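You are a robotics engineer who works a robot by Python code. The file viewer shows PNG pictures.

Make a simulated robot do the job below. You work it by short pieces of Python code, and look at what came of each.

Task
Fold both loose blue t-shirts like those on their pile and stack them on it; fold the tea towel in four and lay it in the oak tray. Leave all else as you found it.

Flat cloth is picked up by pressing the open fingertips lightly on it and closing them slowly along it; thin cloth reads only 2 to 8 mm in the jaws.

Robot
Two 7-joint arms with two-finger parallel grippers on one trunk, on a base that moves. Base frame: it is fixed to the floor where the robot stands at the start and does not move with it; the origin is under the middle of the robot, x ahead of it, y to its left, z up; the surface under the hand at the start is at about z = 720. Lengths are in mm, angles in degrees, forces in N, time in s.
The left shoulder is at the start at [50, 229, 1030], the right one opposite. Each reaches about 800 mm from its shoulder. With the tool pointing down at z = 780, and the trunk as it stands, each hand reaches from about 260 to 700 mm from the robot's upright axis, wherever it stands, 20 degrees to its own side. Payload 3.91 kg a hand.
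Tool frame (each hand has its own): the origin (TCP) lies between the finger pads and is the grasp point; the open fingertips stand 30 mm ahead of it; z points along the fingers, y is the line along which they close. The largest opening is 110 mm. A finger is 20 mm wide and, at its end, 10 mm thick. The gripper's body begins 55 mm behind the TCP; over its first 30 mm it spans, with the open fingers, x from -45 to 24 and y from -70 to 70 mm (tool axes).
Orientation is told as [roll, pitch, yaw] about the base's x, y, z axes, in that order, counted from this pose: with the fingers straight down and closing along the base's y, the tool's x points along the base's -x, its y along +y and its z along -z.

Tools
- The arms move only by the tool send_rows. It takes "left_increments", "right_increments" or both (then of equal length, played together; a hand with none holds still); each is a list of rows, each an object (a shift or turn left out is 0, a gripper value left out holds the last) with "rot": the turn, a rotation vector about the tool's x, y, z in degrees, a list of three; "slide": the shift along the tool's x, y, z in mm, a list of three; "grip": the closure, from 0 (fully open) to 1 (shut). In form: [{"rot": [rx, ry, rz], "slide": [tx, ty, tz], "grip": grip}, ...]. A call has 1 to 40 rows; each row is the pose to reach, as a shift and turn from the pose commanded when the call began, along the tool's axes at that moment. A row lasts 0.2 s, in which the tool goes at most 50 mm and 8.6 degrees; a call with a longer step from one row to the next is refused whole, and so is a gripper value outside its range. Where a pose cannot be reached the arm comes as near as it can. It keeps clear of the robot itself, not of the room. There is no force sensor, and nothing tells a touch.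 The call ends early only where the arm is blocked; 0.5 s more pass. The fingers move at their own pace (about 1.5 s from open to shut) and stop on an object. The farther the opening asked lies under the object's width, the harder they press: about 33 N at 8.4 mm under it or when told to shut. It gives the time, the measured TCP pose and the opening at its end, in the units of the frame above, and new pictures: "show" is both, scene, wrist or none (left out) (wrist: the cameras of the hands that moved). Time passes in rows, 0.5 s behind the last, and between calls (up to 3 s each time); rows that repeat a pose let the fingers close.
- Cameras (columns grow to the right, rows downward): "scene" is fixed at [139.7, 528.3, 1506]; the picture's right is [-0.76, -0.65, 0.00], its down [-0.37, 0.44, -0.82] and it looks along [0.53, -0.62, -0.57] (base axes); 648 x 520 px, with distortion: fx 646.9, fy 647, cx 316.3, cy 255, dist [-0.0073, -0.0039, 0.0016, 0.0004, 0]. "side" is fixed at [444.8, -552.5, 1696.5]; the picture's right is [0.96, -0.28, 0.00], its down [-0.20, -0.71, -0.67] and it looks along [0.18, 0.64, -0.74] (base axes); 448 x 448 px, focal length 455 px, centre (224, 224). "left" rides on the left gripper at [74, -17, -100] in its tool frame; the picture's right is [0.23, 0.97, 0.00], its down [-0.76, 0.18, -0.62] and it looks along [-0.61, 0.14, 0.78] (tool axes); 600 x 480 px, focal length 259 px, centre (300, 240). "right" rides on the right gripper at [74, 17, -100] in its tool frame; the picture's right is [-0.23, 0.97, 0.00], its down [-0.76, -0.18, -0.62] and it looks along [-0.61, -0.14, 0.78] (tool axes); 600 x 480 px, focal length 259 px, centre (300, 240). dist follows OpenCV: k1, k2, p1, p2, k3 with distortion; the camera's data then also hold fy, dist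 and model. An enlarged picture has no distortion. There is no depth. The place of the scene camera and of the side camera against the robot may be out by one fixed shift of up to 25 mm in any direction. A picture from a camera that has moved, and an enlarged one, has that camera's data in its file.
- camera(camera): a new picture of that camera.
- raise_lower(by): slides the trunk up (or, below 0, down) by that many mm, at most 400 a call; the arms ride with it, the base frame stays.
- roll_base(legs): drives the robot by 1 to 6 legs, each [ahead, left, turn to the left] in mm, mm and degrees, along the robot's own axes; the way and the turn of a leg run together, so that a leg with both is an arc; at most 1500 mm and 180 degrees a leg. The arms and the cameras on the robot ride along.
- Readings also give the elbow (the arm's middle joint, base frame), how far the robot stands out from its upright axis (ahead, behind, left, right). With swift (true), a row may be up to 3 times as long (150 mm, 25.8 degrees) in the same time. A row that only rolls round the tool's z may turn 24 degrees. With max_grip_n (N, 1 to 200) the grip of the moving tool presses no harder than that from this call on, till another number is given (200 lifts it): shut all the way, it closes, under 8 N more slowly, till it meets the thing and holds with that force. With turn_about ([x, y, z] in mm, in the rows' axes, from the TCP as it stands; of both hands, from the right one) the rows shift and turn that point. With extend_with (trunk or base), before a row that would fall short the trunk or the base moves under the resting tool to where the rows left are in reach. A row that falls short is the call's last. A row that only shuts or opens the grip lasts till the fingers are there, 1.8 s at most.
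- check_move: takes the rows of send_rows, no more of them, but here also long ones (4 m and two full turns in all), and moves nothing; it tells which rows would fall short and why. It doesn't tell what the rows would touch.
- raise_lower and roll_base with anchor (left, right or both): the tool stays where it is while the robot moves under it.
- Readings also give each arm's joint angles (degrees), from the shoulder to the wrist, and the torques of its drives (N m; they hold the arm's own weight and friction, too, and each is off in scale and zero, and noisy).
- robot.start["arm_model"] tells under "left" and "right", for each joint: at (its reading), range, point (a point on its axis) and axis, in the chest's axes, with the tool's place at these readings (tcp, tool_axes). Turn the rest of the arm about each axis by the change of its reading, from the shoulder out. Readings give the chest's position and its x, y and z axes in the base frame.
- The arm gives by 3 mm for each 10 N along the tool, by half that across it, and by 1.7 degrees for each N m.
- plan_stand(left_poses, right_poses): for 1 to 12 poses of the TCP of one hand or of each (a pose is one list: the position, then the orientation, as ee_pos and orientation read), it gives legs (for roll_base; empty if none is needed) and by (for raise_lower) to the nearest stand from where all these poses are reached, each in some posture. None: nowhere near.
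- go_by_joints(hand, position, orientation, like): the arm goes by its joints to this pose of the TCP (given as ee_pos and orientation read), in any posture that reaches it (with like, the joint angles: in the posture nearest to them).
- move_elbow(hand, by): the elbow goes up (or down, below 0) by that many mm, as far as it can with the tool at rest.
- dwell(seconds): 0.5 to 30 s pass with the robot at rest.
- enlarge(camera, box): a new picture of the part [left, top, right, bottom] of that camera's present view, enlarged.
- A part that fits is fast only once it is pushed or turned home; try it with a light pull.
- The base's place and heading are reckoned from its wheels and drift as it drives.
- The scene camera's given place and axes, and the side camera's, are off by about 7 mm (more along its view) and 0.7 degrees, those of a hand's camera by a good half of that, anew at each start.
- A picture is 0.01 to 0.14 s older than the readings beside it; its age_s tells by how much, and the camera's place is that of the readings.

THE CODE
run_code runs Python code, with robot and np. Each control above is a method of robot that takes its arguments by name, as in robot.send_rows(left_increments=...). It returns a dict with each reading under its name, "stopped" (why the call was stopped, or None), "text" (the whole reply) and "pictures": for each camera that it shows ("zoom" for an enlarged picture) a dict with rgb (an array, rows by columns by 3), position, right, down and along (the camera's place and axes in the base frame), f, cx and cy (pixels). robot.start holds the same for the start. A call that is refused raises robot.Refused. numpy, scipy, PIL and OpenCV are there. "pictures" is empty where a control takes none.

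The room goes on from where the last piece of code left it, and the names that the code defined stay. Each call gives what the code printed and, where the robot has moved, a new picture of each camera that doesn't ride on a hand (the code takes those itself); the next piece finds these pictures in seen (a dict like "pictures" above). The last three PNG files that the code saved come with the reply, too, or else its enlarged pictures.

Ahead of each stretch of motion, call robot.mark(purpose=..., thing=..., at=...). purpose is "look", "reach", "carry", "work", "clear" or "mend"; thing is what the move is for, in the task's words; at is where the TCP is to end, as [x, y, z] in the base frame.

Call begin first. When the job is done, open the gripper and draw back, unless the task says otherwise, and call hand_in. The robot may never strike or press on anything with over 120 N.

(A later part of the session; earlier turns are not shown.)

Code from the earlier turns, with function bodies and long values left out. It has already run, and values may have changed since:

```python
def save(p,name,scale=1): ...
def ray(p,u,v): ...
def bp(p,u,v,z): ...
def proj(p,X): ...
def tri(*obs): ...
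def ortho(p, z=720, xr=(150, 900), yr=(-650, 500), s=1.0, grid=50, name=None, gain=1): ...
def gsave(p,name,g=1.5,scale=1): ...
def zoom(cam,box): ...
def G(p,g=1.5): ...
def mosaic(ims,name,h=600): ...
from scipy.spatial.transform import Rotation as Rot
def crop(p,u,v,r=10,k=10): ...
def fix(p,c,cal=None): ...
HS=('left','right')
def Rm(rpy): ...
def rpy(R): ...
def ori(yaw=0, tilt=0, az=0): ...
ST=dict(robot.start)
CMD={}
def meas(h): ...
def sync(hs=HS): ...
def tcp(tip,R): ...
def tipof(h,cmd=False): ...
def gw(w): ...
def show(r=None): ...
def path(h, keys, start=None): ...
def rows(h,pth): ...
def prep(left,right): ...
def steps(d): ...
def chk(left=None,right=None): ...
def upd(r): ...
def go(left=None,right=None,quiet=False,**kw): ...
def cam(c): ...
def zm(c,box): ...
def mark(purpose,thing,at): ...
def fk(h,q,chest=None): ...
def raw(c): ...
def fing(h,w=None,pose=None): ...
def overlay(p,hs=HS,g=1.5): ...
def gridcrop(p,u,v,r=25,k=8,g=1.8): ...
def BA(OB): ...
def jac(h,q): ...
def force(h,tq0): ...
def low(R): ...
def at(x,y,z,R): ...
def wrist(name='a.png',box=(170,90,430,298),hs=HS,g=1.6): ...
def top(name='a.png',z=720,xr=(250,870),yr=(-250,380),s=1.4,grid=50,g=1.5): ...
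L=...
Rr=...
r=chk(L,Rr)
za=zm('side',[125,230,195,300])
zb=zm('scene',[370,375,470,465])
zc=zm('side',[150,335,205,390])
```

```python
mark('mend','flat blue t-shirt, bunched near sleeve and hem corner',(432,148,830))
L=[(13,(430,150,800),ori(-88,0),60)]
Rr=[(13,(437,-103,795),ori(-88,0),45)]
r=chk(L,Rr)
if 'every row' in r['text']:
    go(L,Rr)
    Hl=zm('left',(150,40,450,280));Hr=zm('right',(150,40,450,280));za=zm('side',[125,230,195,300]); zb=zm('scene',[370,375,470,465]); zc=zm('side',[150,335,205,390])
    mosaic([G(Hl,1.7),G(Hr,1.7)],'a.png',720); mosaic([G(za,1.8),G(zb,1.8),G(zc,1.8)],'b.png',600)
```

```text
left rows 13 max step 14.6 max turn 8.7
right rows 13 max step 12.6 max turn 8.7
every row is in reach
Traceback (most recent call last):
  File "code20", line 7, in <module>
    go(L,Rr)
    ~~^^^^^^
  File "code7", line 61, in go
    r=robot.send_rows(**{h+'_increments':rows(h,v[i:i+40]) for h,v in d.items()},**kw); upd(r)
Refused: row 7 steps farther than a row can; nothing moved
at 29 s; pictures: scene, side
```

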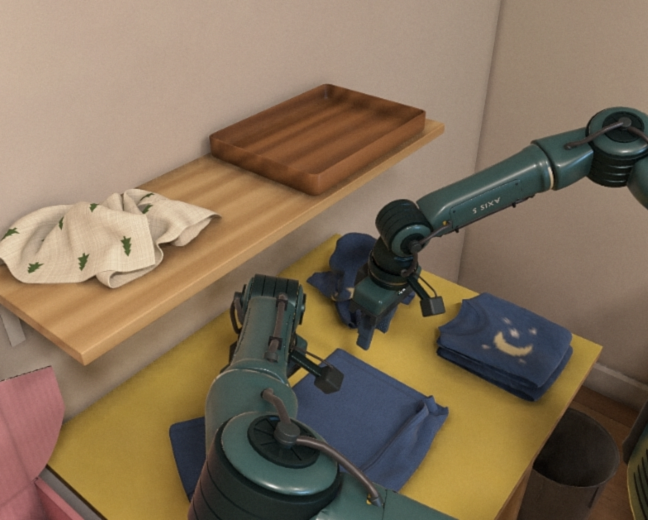

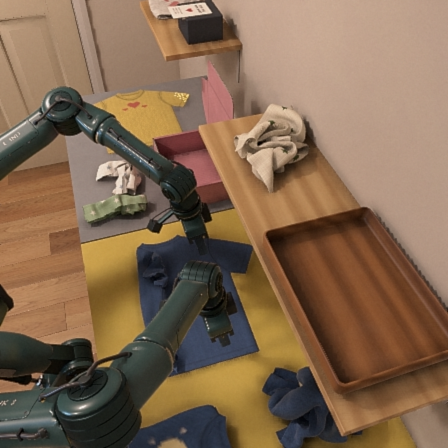

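```python
def okstep(d):
    for h,v in d.items():
        w=[CMD[h]]+[(a,b) for a,b,_ in v]
        for i in range(len(v)):
            if np.linalg.norm(w[i+1][0]-w[i][0])>49 or np.degrees(Rot.from_matrix(w[i][1].T@w[i+1][1]).magnitude())>8.45: return False
    return True
def fit(left,right):
    s=1.
    while True:
        sc=lambda K:[(int(round(n*s)),a,b,c) for n,a,b,c in K] if K else None
        l,r_=sc(left),sc(right)
        if okstep(prep(l,r_)[0]): return l,r_
        s+=0.04
def mv(left=None,right=None,**kw):
    left,right=fit(left,right); r=chk(left,right)
    if 'every row' not in r['text']: raise RuntimeError('not in reach')
    return go(left,right,**kw)
mv(L,Rr)
Hl=zm('left',(150,40,450,280));Hr=zm('right',(150,40,450,280));za=zm('side',[125,230,195,300]); zb=zm('scene',[370,375,470,465]); zc=zm('side',[150,335,205,390])
mosaic([G(Hl,1.7),G(Hr,1.7)],'a.png',720); mosaic([G(za,1.8),G(zb,1.8),G(zc,1.8)],'b.png',600)
```

```text
left rows 14 max step 13.5 max turn 8.0
right rows 14 max step 11.6 max turn 8.0
every row is in reach
t 32.4 stopped None base [4.0, 0.2, 0.0] chest [0.3, 0.1, 1029.3]
  left tip [429.7 150.3 799.4] rpy [0.0, -0.2, -88.2] w 59.5 err [-0.3  0.4 -0.6] elb [294.1, 407.1, 1102.0]
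     q [108.5, 38.2, -114.7, 108.8, 100.0, -73.1, -22.2] tq [13.02, -0.21, 7.7, -1.44, -0.08, -0.02, -0.16]
  right tip [ 437.4 -103.1  795.1] rpy [-0.2, 0.2, -88.0] w 44.7 err [ 0.5 -0.2  0.1] elb [312.0, -338.0, 1154.8]
     q [118.0, 23.5, -128.1, 103.7, -67.9, 60.6, -26.4] tq [13.41, -0.05, 4.68, -2.44, -0.09, 0.0, 0.17]
at 32 s; pictures: scene, side, a.png, b.png
```

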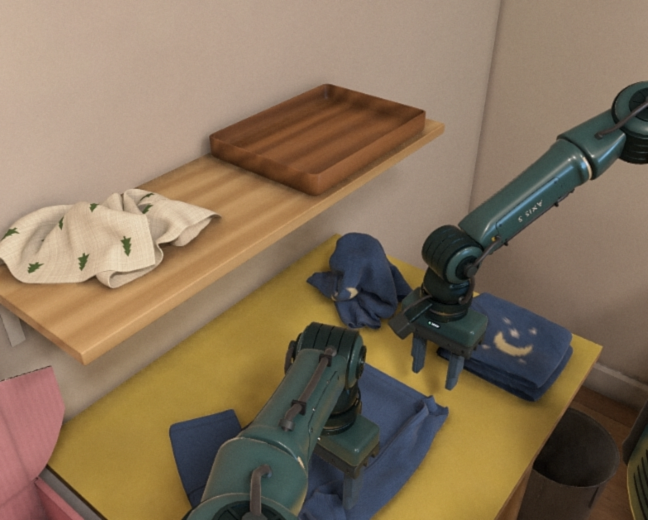

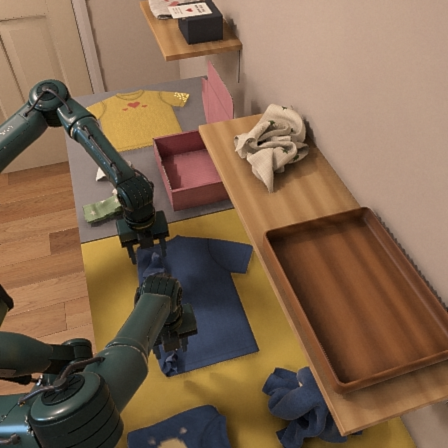

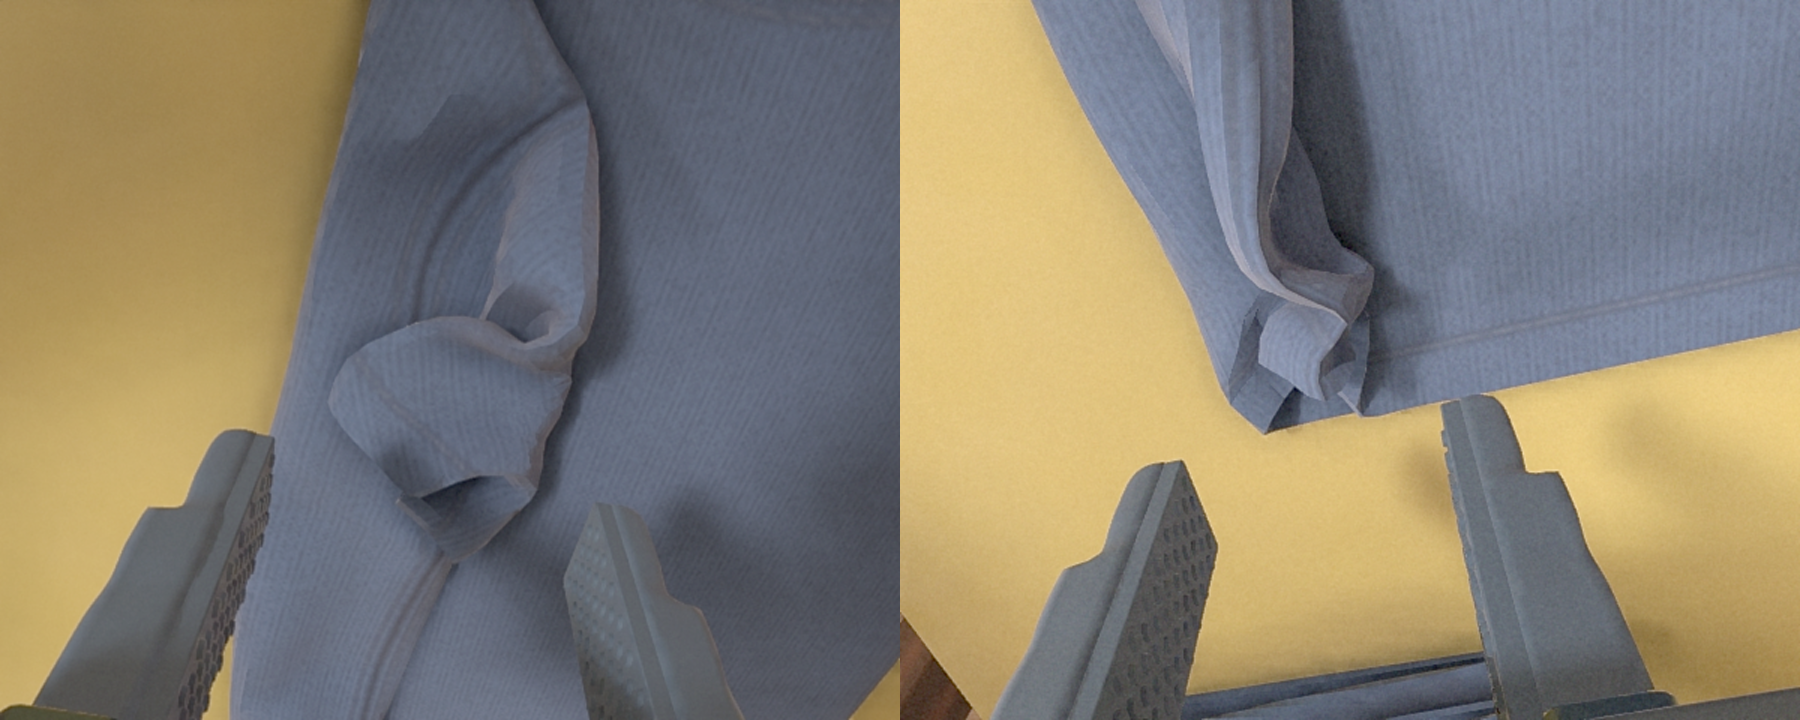

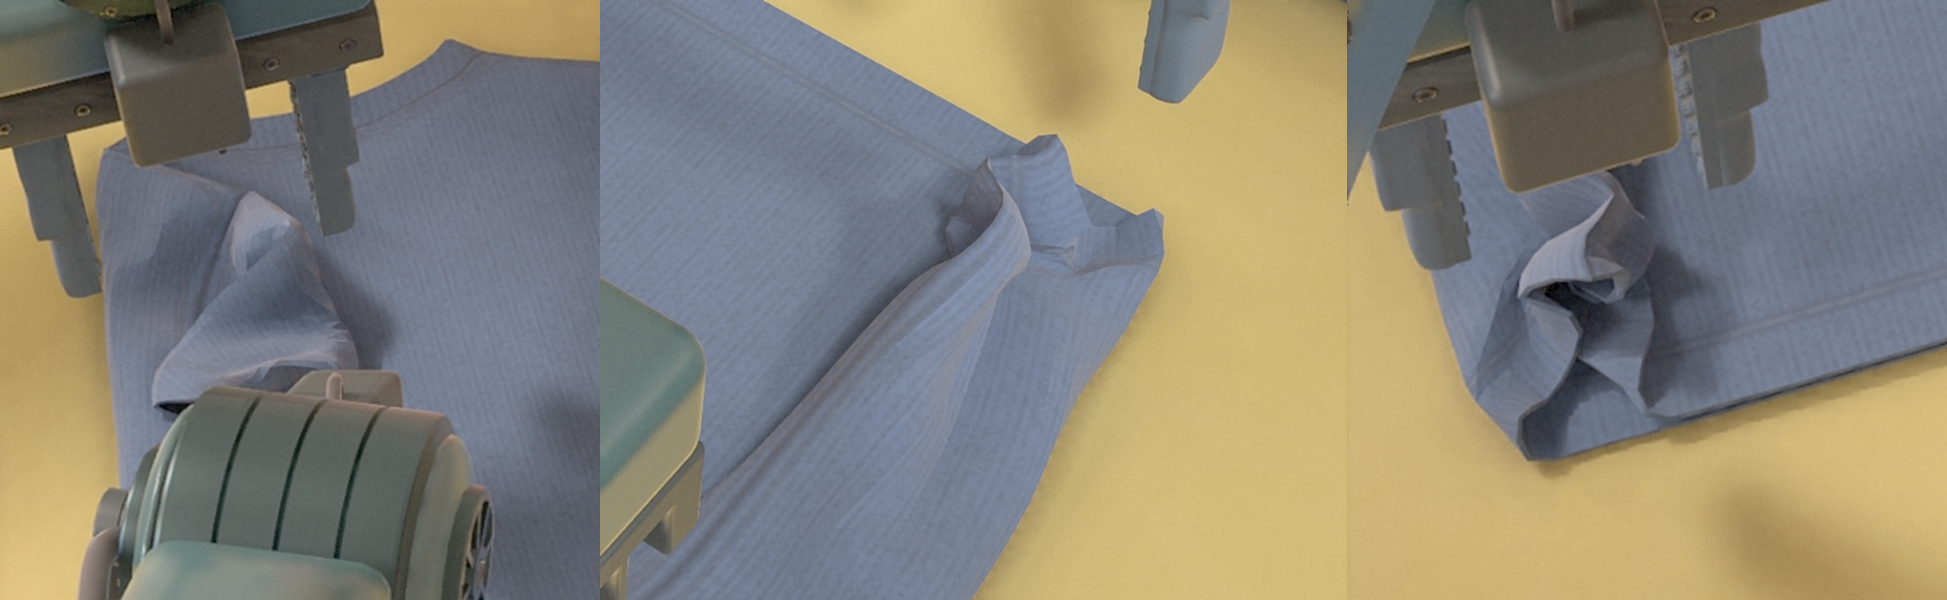

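```python
def S(p,u,v,h): k=p['rgb'].shape[0]/h; return (p,u*k,v*k)
print('cuff top',tri(S(Hl,330,405,720),S(za,153,402,600)))
print('sleeve seam top',tri(S(Hl,587,103,720),S(za,250,192,600)))
print('hem peak',tri(S(Hr,445,320,720),S(zb,390,157,600),S(zc,271,275,600)))
print('hem peak2',tri(S(Hr,420,398,720),S(zb,455,137,600),S(zc,232,322,600)))
print('hem fold',tri(S(Hr,366,433,720),S(zb,556,209,600),S(zc,183,457,600)))
print('hem in',tri(S(Hr,474,265,720),S(zb,350,220,600),S(zc,300,218,600)))
a=ortho(Hl,z=745,xr=(380,520),yr=(80,260),s=5,grid=20,gain=1.7);b=ortho(Hr,z=740,xr=(380,520),yr=(-160,20),s=5,grid=20,gain=1.7)
mosaic([a,b],'a.png',700)
```

```text
cuff top (array([405.7, 140. , 742.4]), [2.7, 2.7])
sleeve seam top (array([447.1, 216.7, 733. ]), [2.6, 2.6])
hem peak (array([444.4, -97. , 741.2]), [4.3, 4.6, 4.1])
hem peak2 (array([ 435. , -109. ,  747.1]), [1.8, 3.3, 3.3])
hem fold (array([ 416.8, -124.7,  725. ]), [1.7, 1.2, 1.0])
hem in (array([450.4, -85.4, 731.7]), [1.4, 1.1, 0.4])
at 32 s; pictures: a.png
```

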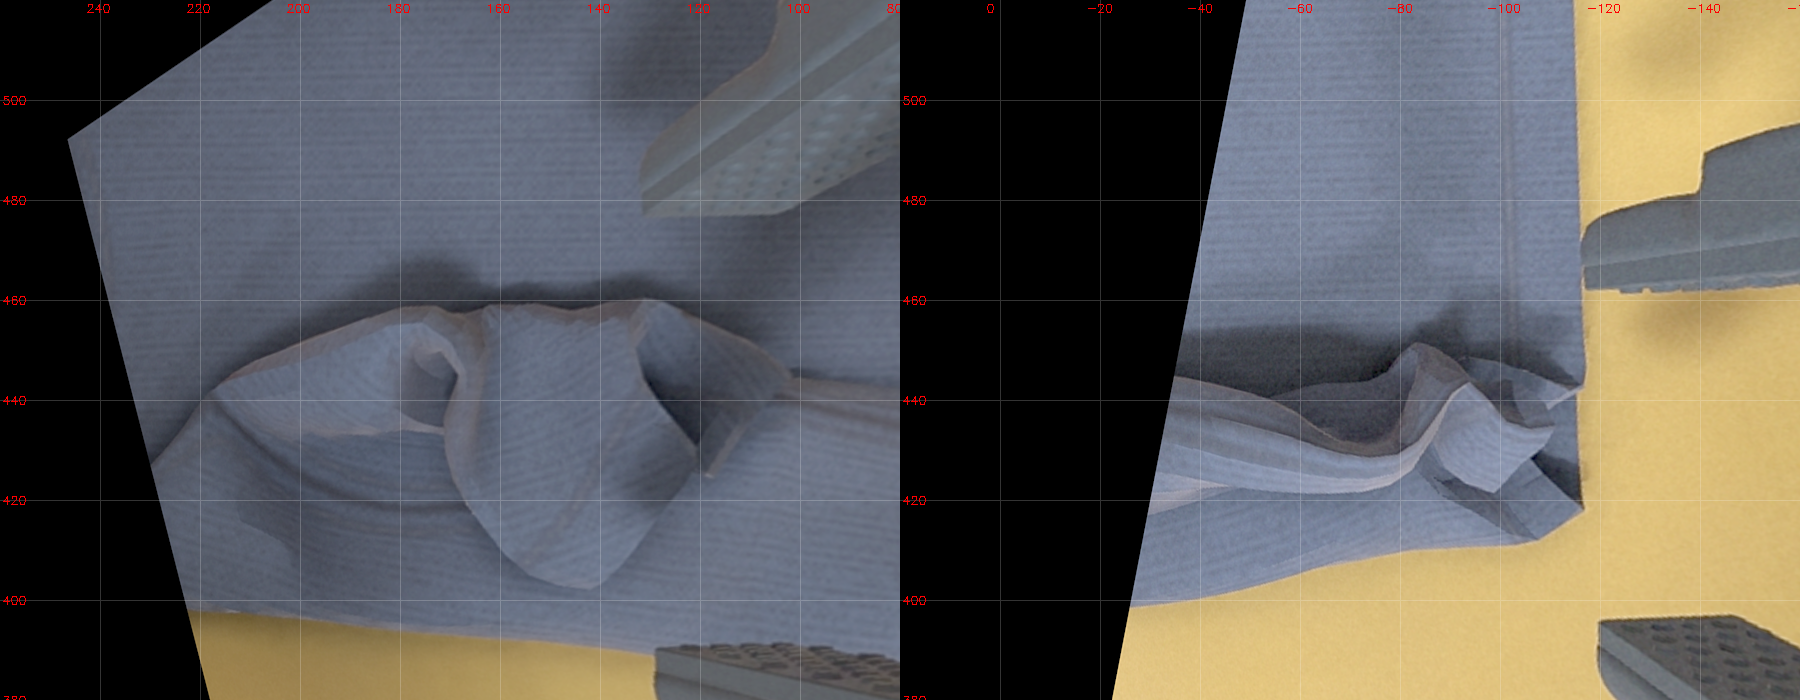

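```python
mark('mend','flat blue t-shirt, bunched near sleeve and hem corner',(410,145,766))
V=ori(-88,0)
L=[(4,(411,146,760),V,36),(7,(411,146,736),V,36),(13,(412,146,736),V,0),(15,None,None,0)]
Rr=[(4,(405,-72,760),V,5),(7,(402,-70,737),V,0),(11,(438,-92,733),V,0),(15,(468,-108,728),V,0)]
mv(L,Rr)
Hl=zm('left',(150,40,450,280));Hr=zm('right',(150,40,450,280));za=zm('side',[125,230,195,300]); zb=zm('scene',[370,375,470,465]); zc=zm('side',[150,335,205,390])
mosaic([G(Hl,1.7),G(Hr,1.7)],'a.png',720); mosaic([G(za,1.8),G(zb,1.8),G(zc,1.8)],'b.png',600)
```

```text
left rows 15 max step 14.8 max turn 0.0
right rows 15 max step 19.1 max turn 0.0
every row is in reach
t 35.6 stopped None base [4.0, 0.2, 0.0] chest [0.3, 0.1, 1030.1]
  left tip [411.9 146.9 735.8] rpy [-0.1, -0.2, -87.7] w 2.3 err [-0.1  1.  -0.2] elb [304.0, 402.9, 1071.9]
     q [101.4, 37.3, -118.0, 110.9, 91.3, -67.0, -16.7] tq [13.4, -0.48, 7.32, -0.61, -0.09, -0.01, -0.1]
  right tip [ 468.5 -107.8  728.5] rpy [-0.2, 0.1, -88.0] w 0.0 err [0.6 0.2 0.5] elb [335.0, -329.9, 1100.9]
     q [106.3, 21.8, -127.8, 94.4, -74.6, 58.4, -29.1] tq [13.59, -0.08, 4.53, -2.11, -0.14, 0.1, 0.11]
at 36 s; pictures: scene, side, a.png, b.png
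```

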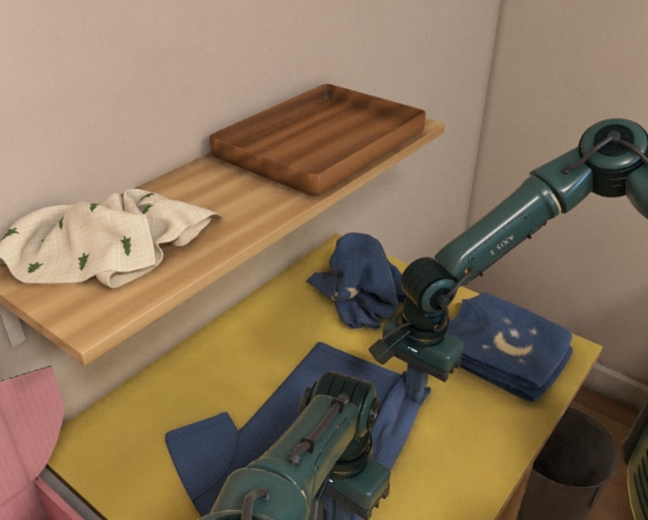

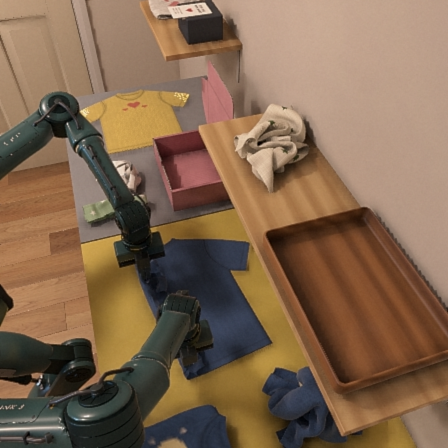

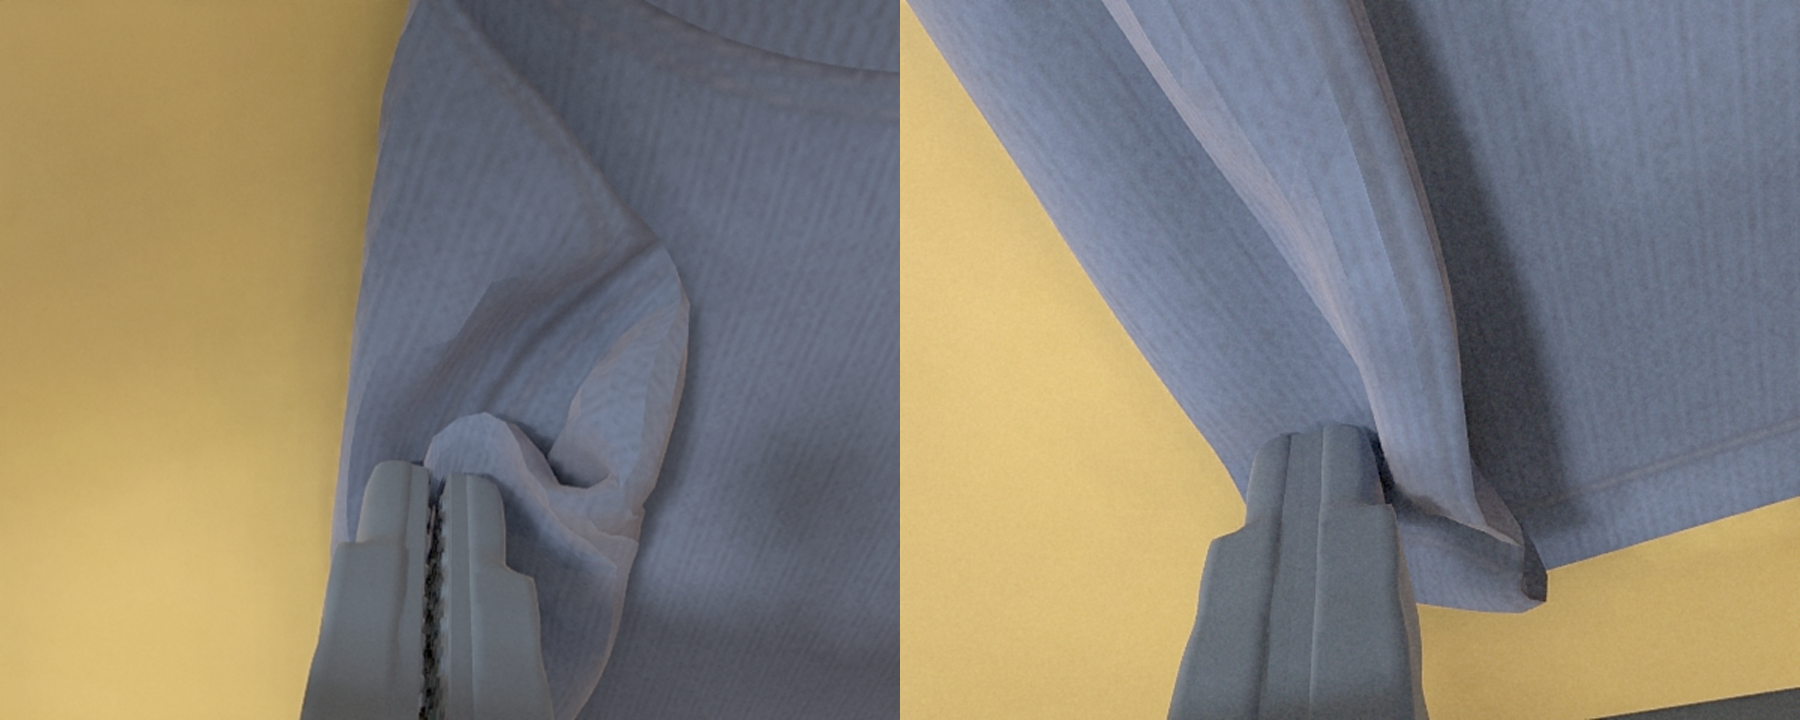

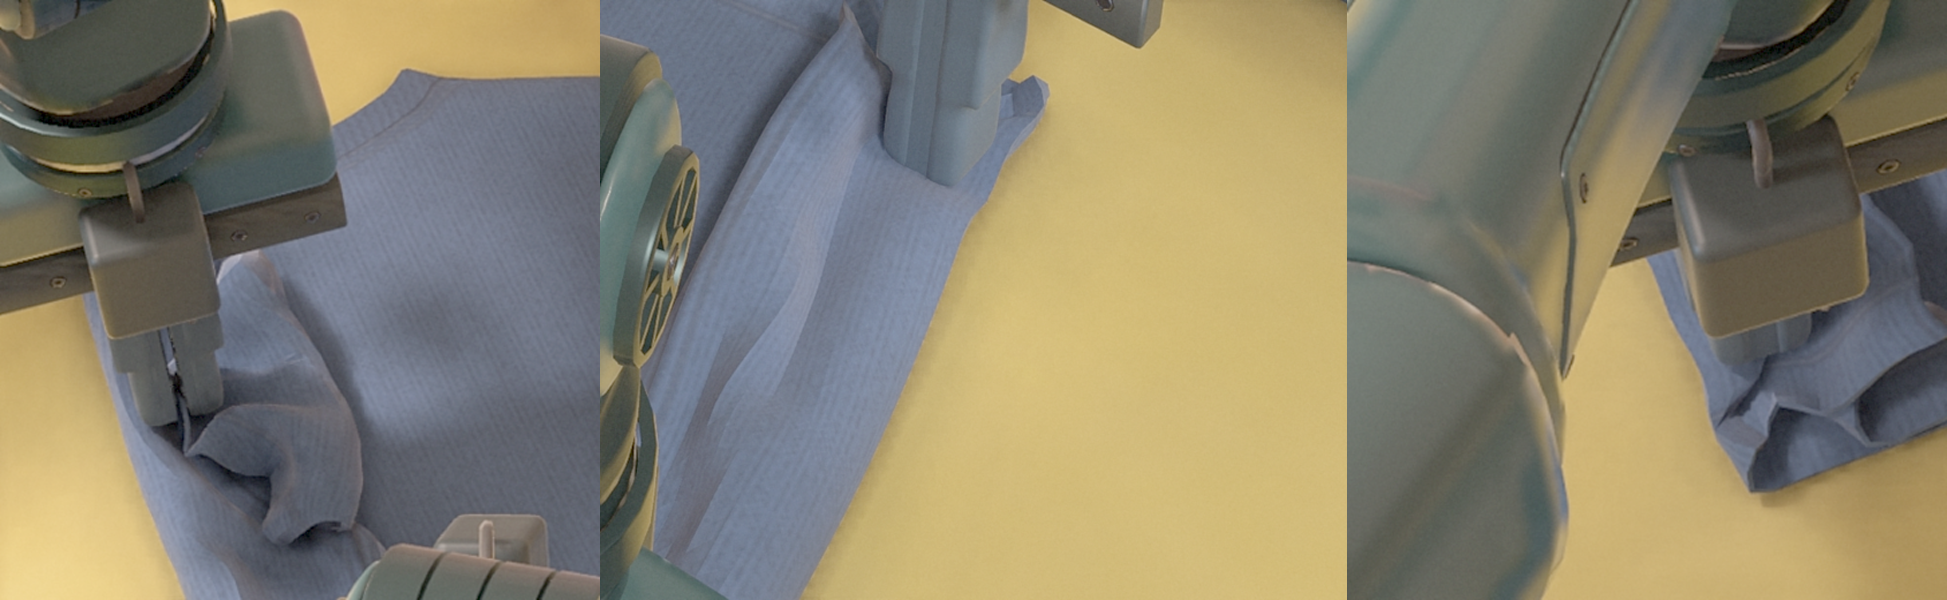

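```python
mark('mend','flat blue t-shirt, draw the near sleeve flat',(505,165,770))
L=[(4,(425,150,782),ori(-88,-5),0),(8,(470,158,778),ori(-88,-15),0),(12,(503,165,745),ori(-88,-25),0)]
Rr=[(3,(468,-108,723),V,0),(12,None,None,0)]
mv(L,Rr)
Hl=zm('left',(150,0,500,280));za=zm('side',[125,220,215,310])
mosaic([G(Hl,1.7),G(za,1.8)],'b.png',720); top()
```

```text
left rows 12 max step 17.1 max turn 2.9
right rows 12 max step 2.4 max turn 0.0
every row is in reach
t 38.5 stopped None base [4.0, 0.2, 0.0] chest [-0.2, 0.1, 1030.2]
  left tip [503.2 165.5 745.5] rpy [-24.6, 0.9, -88.1] w 2.3 err [0.  0.5 0.6] elb [348.9, 314.9, 1030.1]
     q [91.3, 19.4, -112.1, 56.8, 117.2, -93.3, -54.6] tq [17.14, -0.18, 6.25, -1.78, 0.28, -0.49, -0.16]
  right tip [ 468.4 -107.5  726.2] rpy [0.0, 0.0, -87.9] w 0.0 err [0.4 0.5 3.2] elb [336.0, -329.0, 1100.1]
     q [106.1, 21.7, -128.0, 94.3, -75.0, 58.1, -28.8] tq [11.11, -0.66, 3.4, -2.2, -0.16, -0.21, 0.12]
at 39 s; pictures: scene, side, b.png, a.png
```

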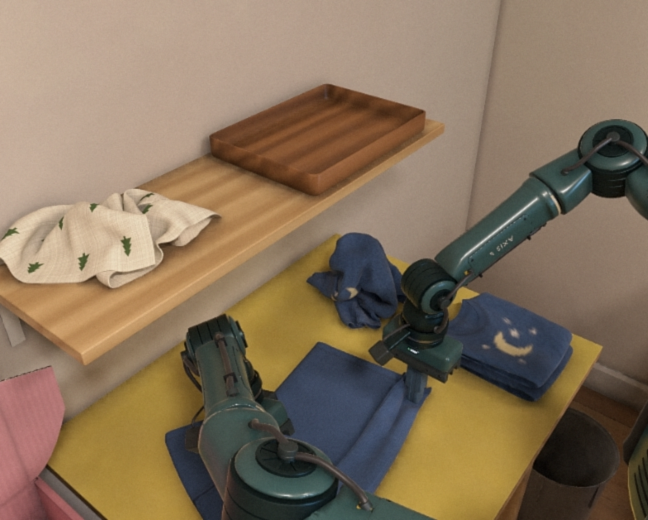

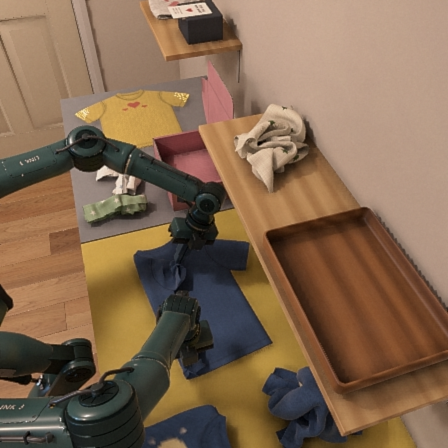

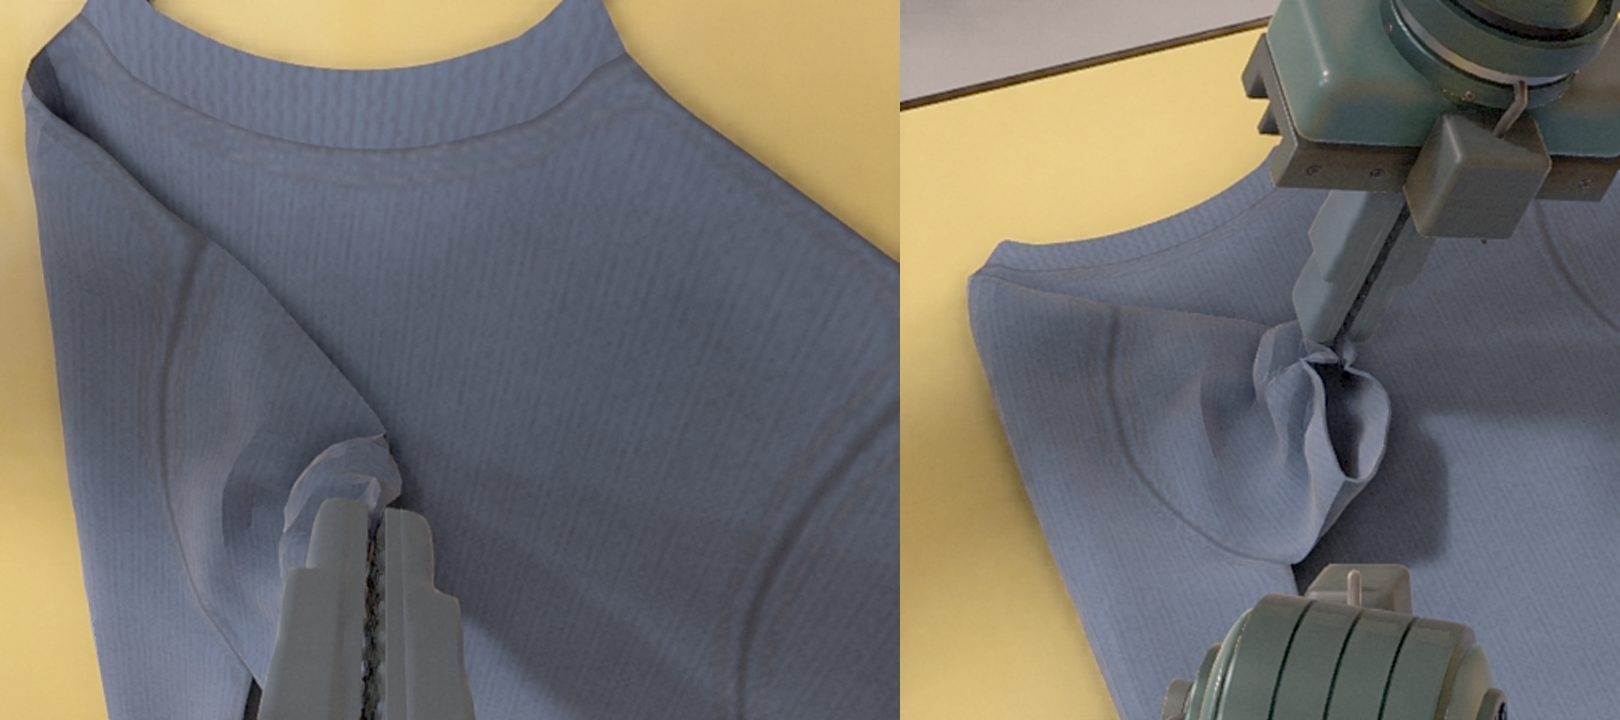

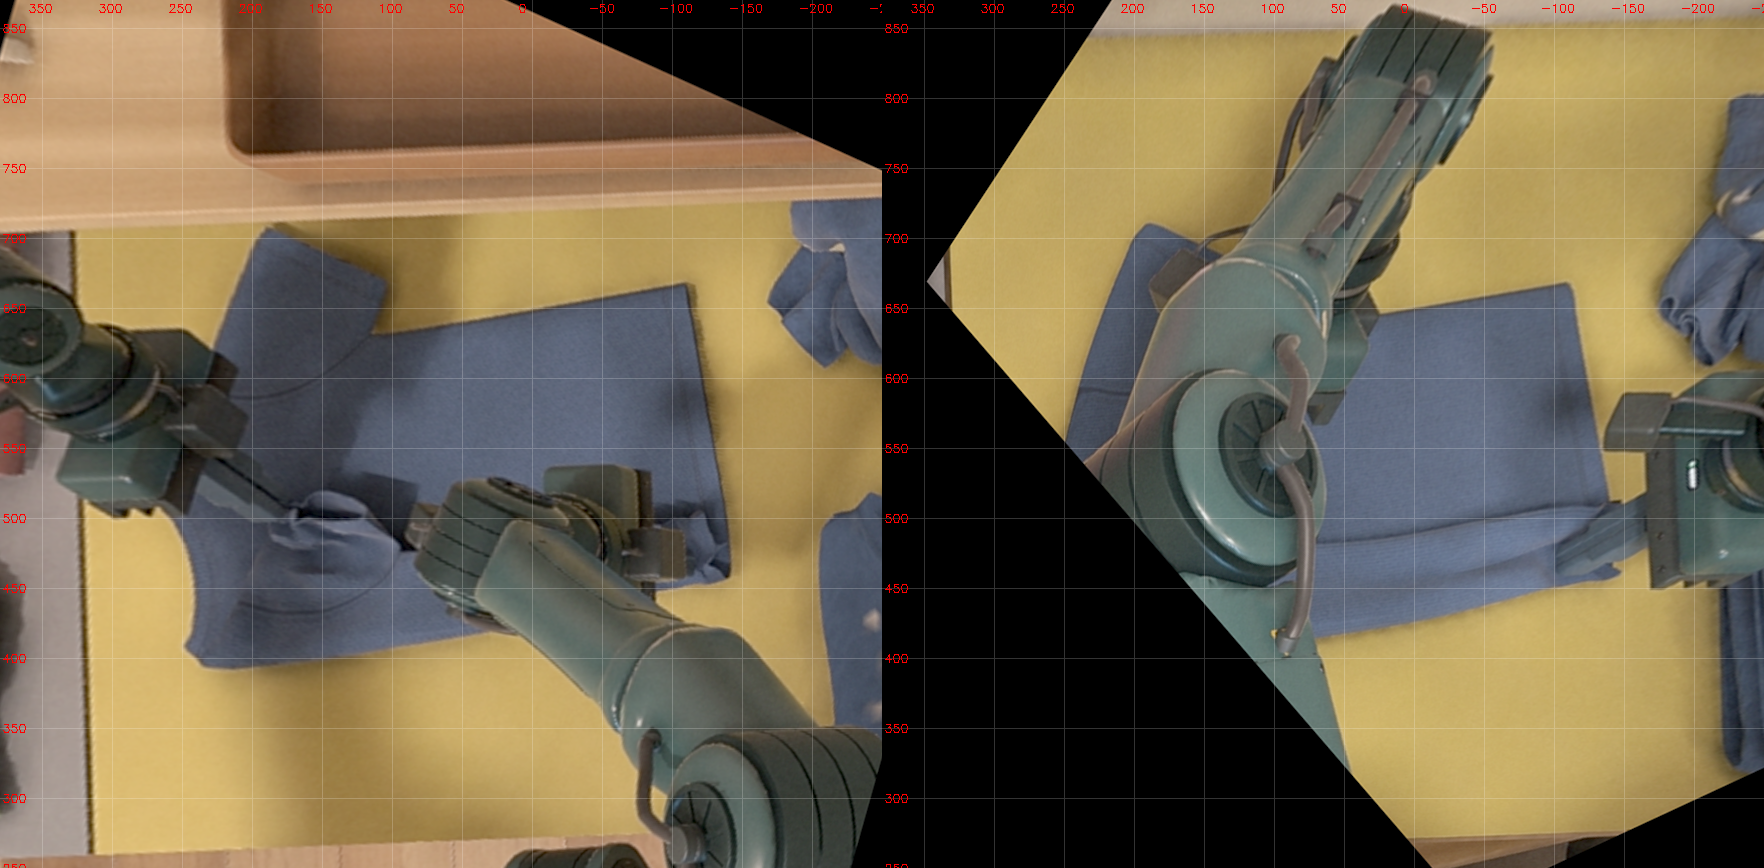

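```python
mark('work','flat blue t-shirt, flatten the cuff and slide it out from under the shelf',(490,138,757))
L=[(3,(516,166,735),ori(-88,-25),0),(5,(521,166,733),ori(-88,-22),16),(8,(526,160,760),ori(-88,-8),16),(10,(505,140,762),V,4),(14,(508,138,724),V,4)]
mv(L,None)
tq0={h:np.array(ST[h+'_joint torques']) for h in HS}
mv([(4,(490,138,724),V,4)],[(1,(467,-108,725),V,0),(4,(443,-106,725),V,0)])
Hl=zm('left',(150,0,500,280));Hr=zm('right',(150,0,500,280));za=zm('side',[125,220,215,310])
mosaic([G(Hl,1.7),G(Hr,1.7),G(za,1.8)],'b.png',560); top()
```

```text
left rows 14 max step 16.8 max turn 5.0
every row is in reach
t 42.7 stopped None base [4.0, 0.2, 0.0] chest [-0.2, 0.2, 1030.1]
  left tip [507.9 138.7 724.1] rpy [-0.1, 0.0, -88.1] w 3.1 err [0.  0.7 0.1] elb [333.1, 354.1, 1059.0]
     q [97.6, 27.0, -117.5, 85.4, 99.5, -66.9, -33.3] tq [15.73, -0.47, 7.58, -1.61, -0.02, -0.01, -0.17]
  right tip [ 468.4 -107.4  726.2] rpy [0.0, 0.0, -88.0] w 0.0 err [0.4 0.6 3.2] elb [336.0, -329.0, 1100.1]
     q [106.1, 21.7, -127.9, 94.3, -75.0, 58.1, -28.8] tq [11.3, -0.73, 3.36, -2.24, -0.15, -0.15, 0.12]
left rows 4 max step 6.2 max turn 0.0
right rows 4 max step 11.2 max turn 0.0
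every row is in reach
t 44.0 stopped None base [4.0, 0.2, 0.0] chest [0.2, 0.2, 1029.8]
  left tip [490.3 138.2 723.8] rpy [-0.1, 0.0, -88.1] w 3.1 err [ 0.4  0.2 -0.2] elb [329.2, 362.2, 1062.1]
     q [98.5, 28.7, -118.0, 90.4, 98.0, -66.3, -29.9] tq [15.2, 0.18, 7.26, -1.37, -0.09, 0.04, -0.18]
  right tip [ 444.2 -105.7  726.2] rpy [0.1, 0.1, -87.9] w 0.0 err [1.1 0.2 1.2] elb [331.9, -341.1, 1096.9]
     q [105.6, 24.2, -125.9, 100.5, -79.7, 59.1, -23.2] tq [11.4, -0.38, 3.8, -1.34, 0.25, 0.18, 0.1]
at 44 s; pictures: scene, side, b.png, a.png
```

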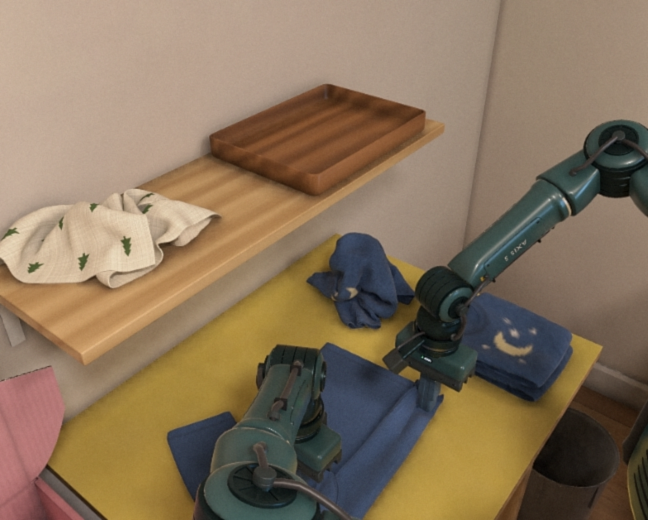

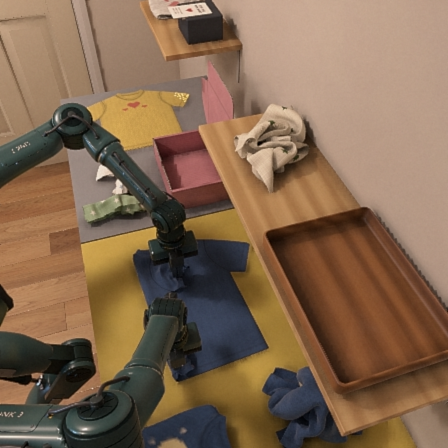

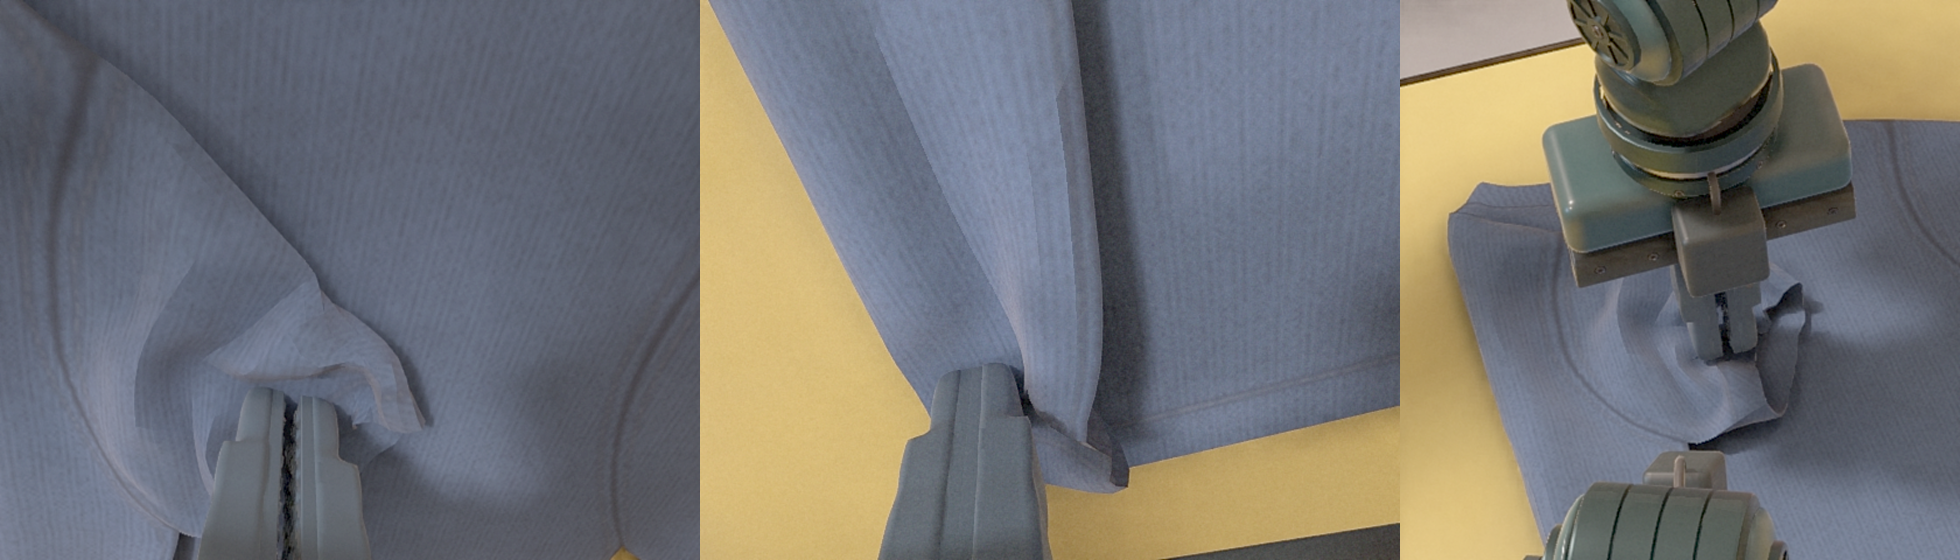

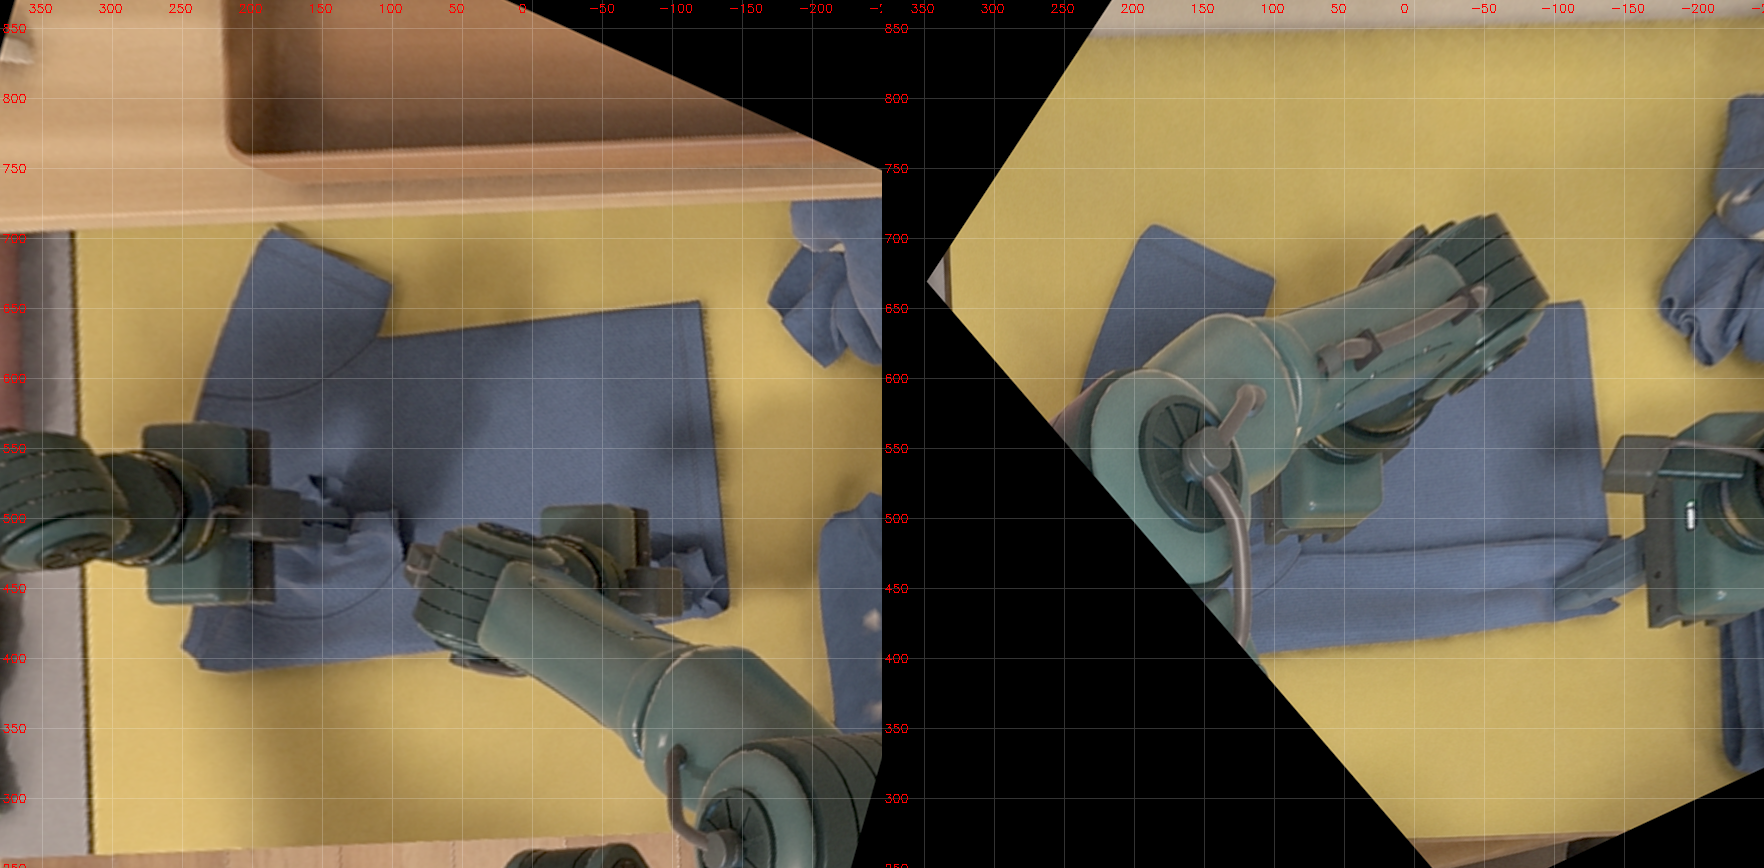

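```python
mark('work','flat blue t-shirt, slide it out from under the shelf',(438,138,749))
mv([(2,(505,138,724),V,4),(4,(506,138,719.5),V,4),(14,(436,140,719.5),V,4)],[(4,(443,-106,724.5),V,0),(14,(352,-104,724.5),V,0)])
Hl=zm('left',(150,0,500,280));Hr=zm('right',(150,0,500,280));za=zm('side',[100,220,190,310])
mosaic([G(Hl,1.7),G(Hr,1.7),G(za,1.8)],'b.png',560); top()
```

```text
left rows 14 max step 10.4 max turn 0.0
right rows 14 max step 13.5 max turn 0.0
every row is in reach
t 47.1 stopped None base [4.0, 0.2, 0.0] chest [-0.0, 0.1, 1029.8]
  left tip [436.5 139.9 720.7] rpy [0.0, -0.1, -88.1] w 3.1 err [0.5 0.  1.2] elb [316.1, 383.9, 1069.8]
     q [100.8, 33.1, -120.4, 104.2, 93.3, -64.1, -20.2] tq [12.45, 0.07, 5.54, -0.23, 0.14, -0.2, -0.08]
  right tip [ 353.  -103.2  726.2] rpy [0.1, 0.1, -87.9] w 0.0 err [0.9 0.7 1.7] elb [323.1, -351.2, 1113.9]
     q [109.6, 26.1, -128.7, 120.3, -88.6, 55.8, -4.3] tq [10.24, -0.66, 3.27, -0.64, 0.23, 0.13, 0.15]
at 47 s; pictures: scene, side, b.png, a.png
```

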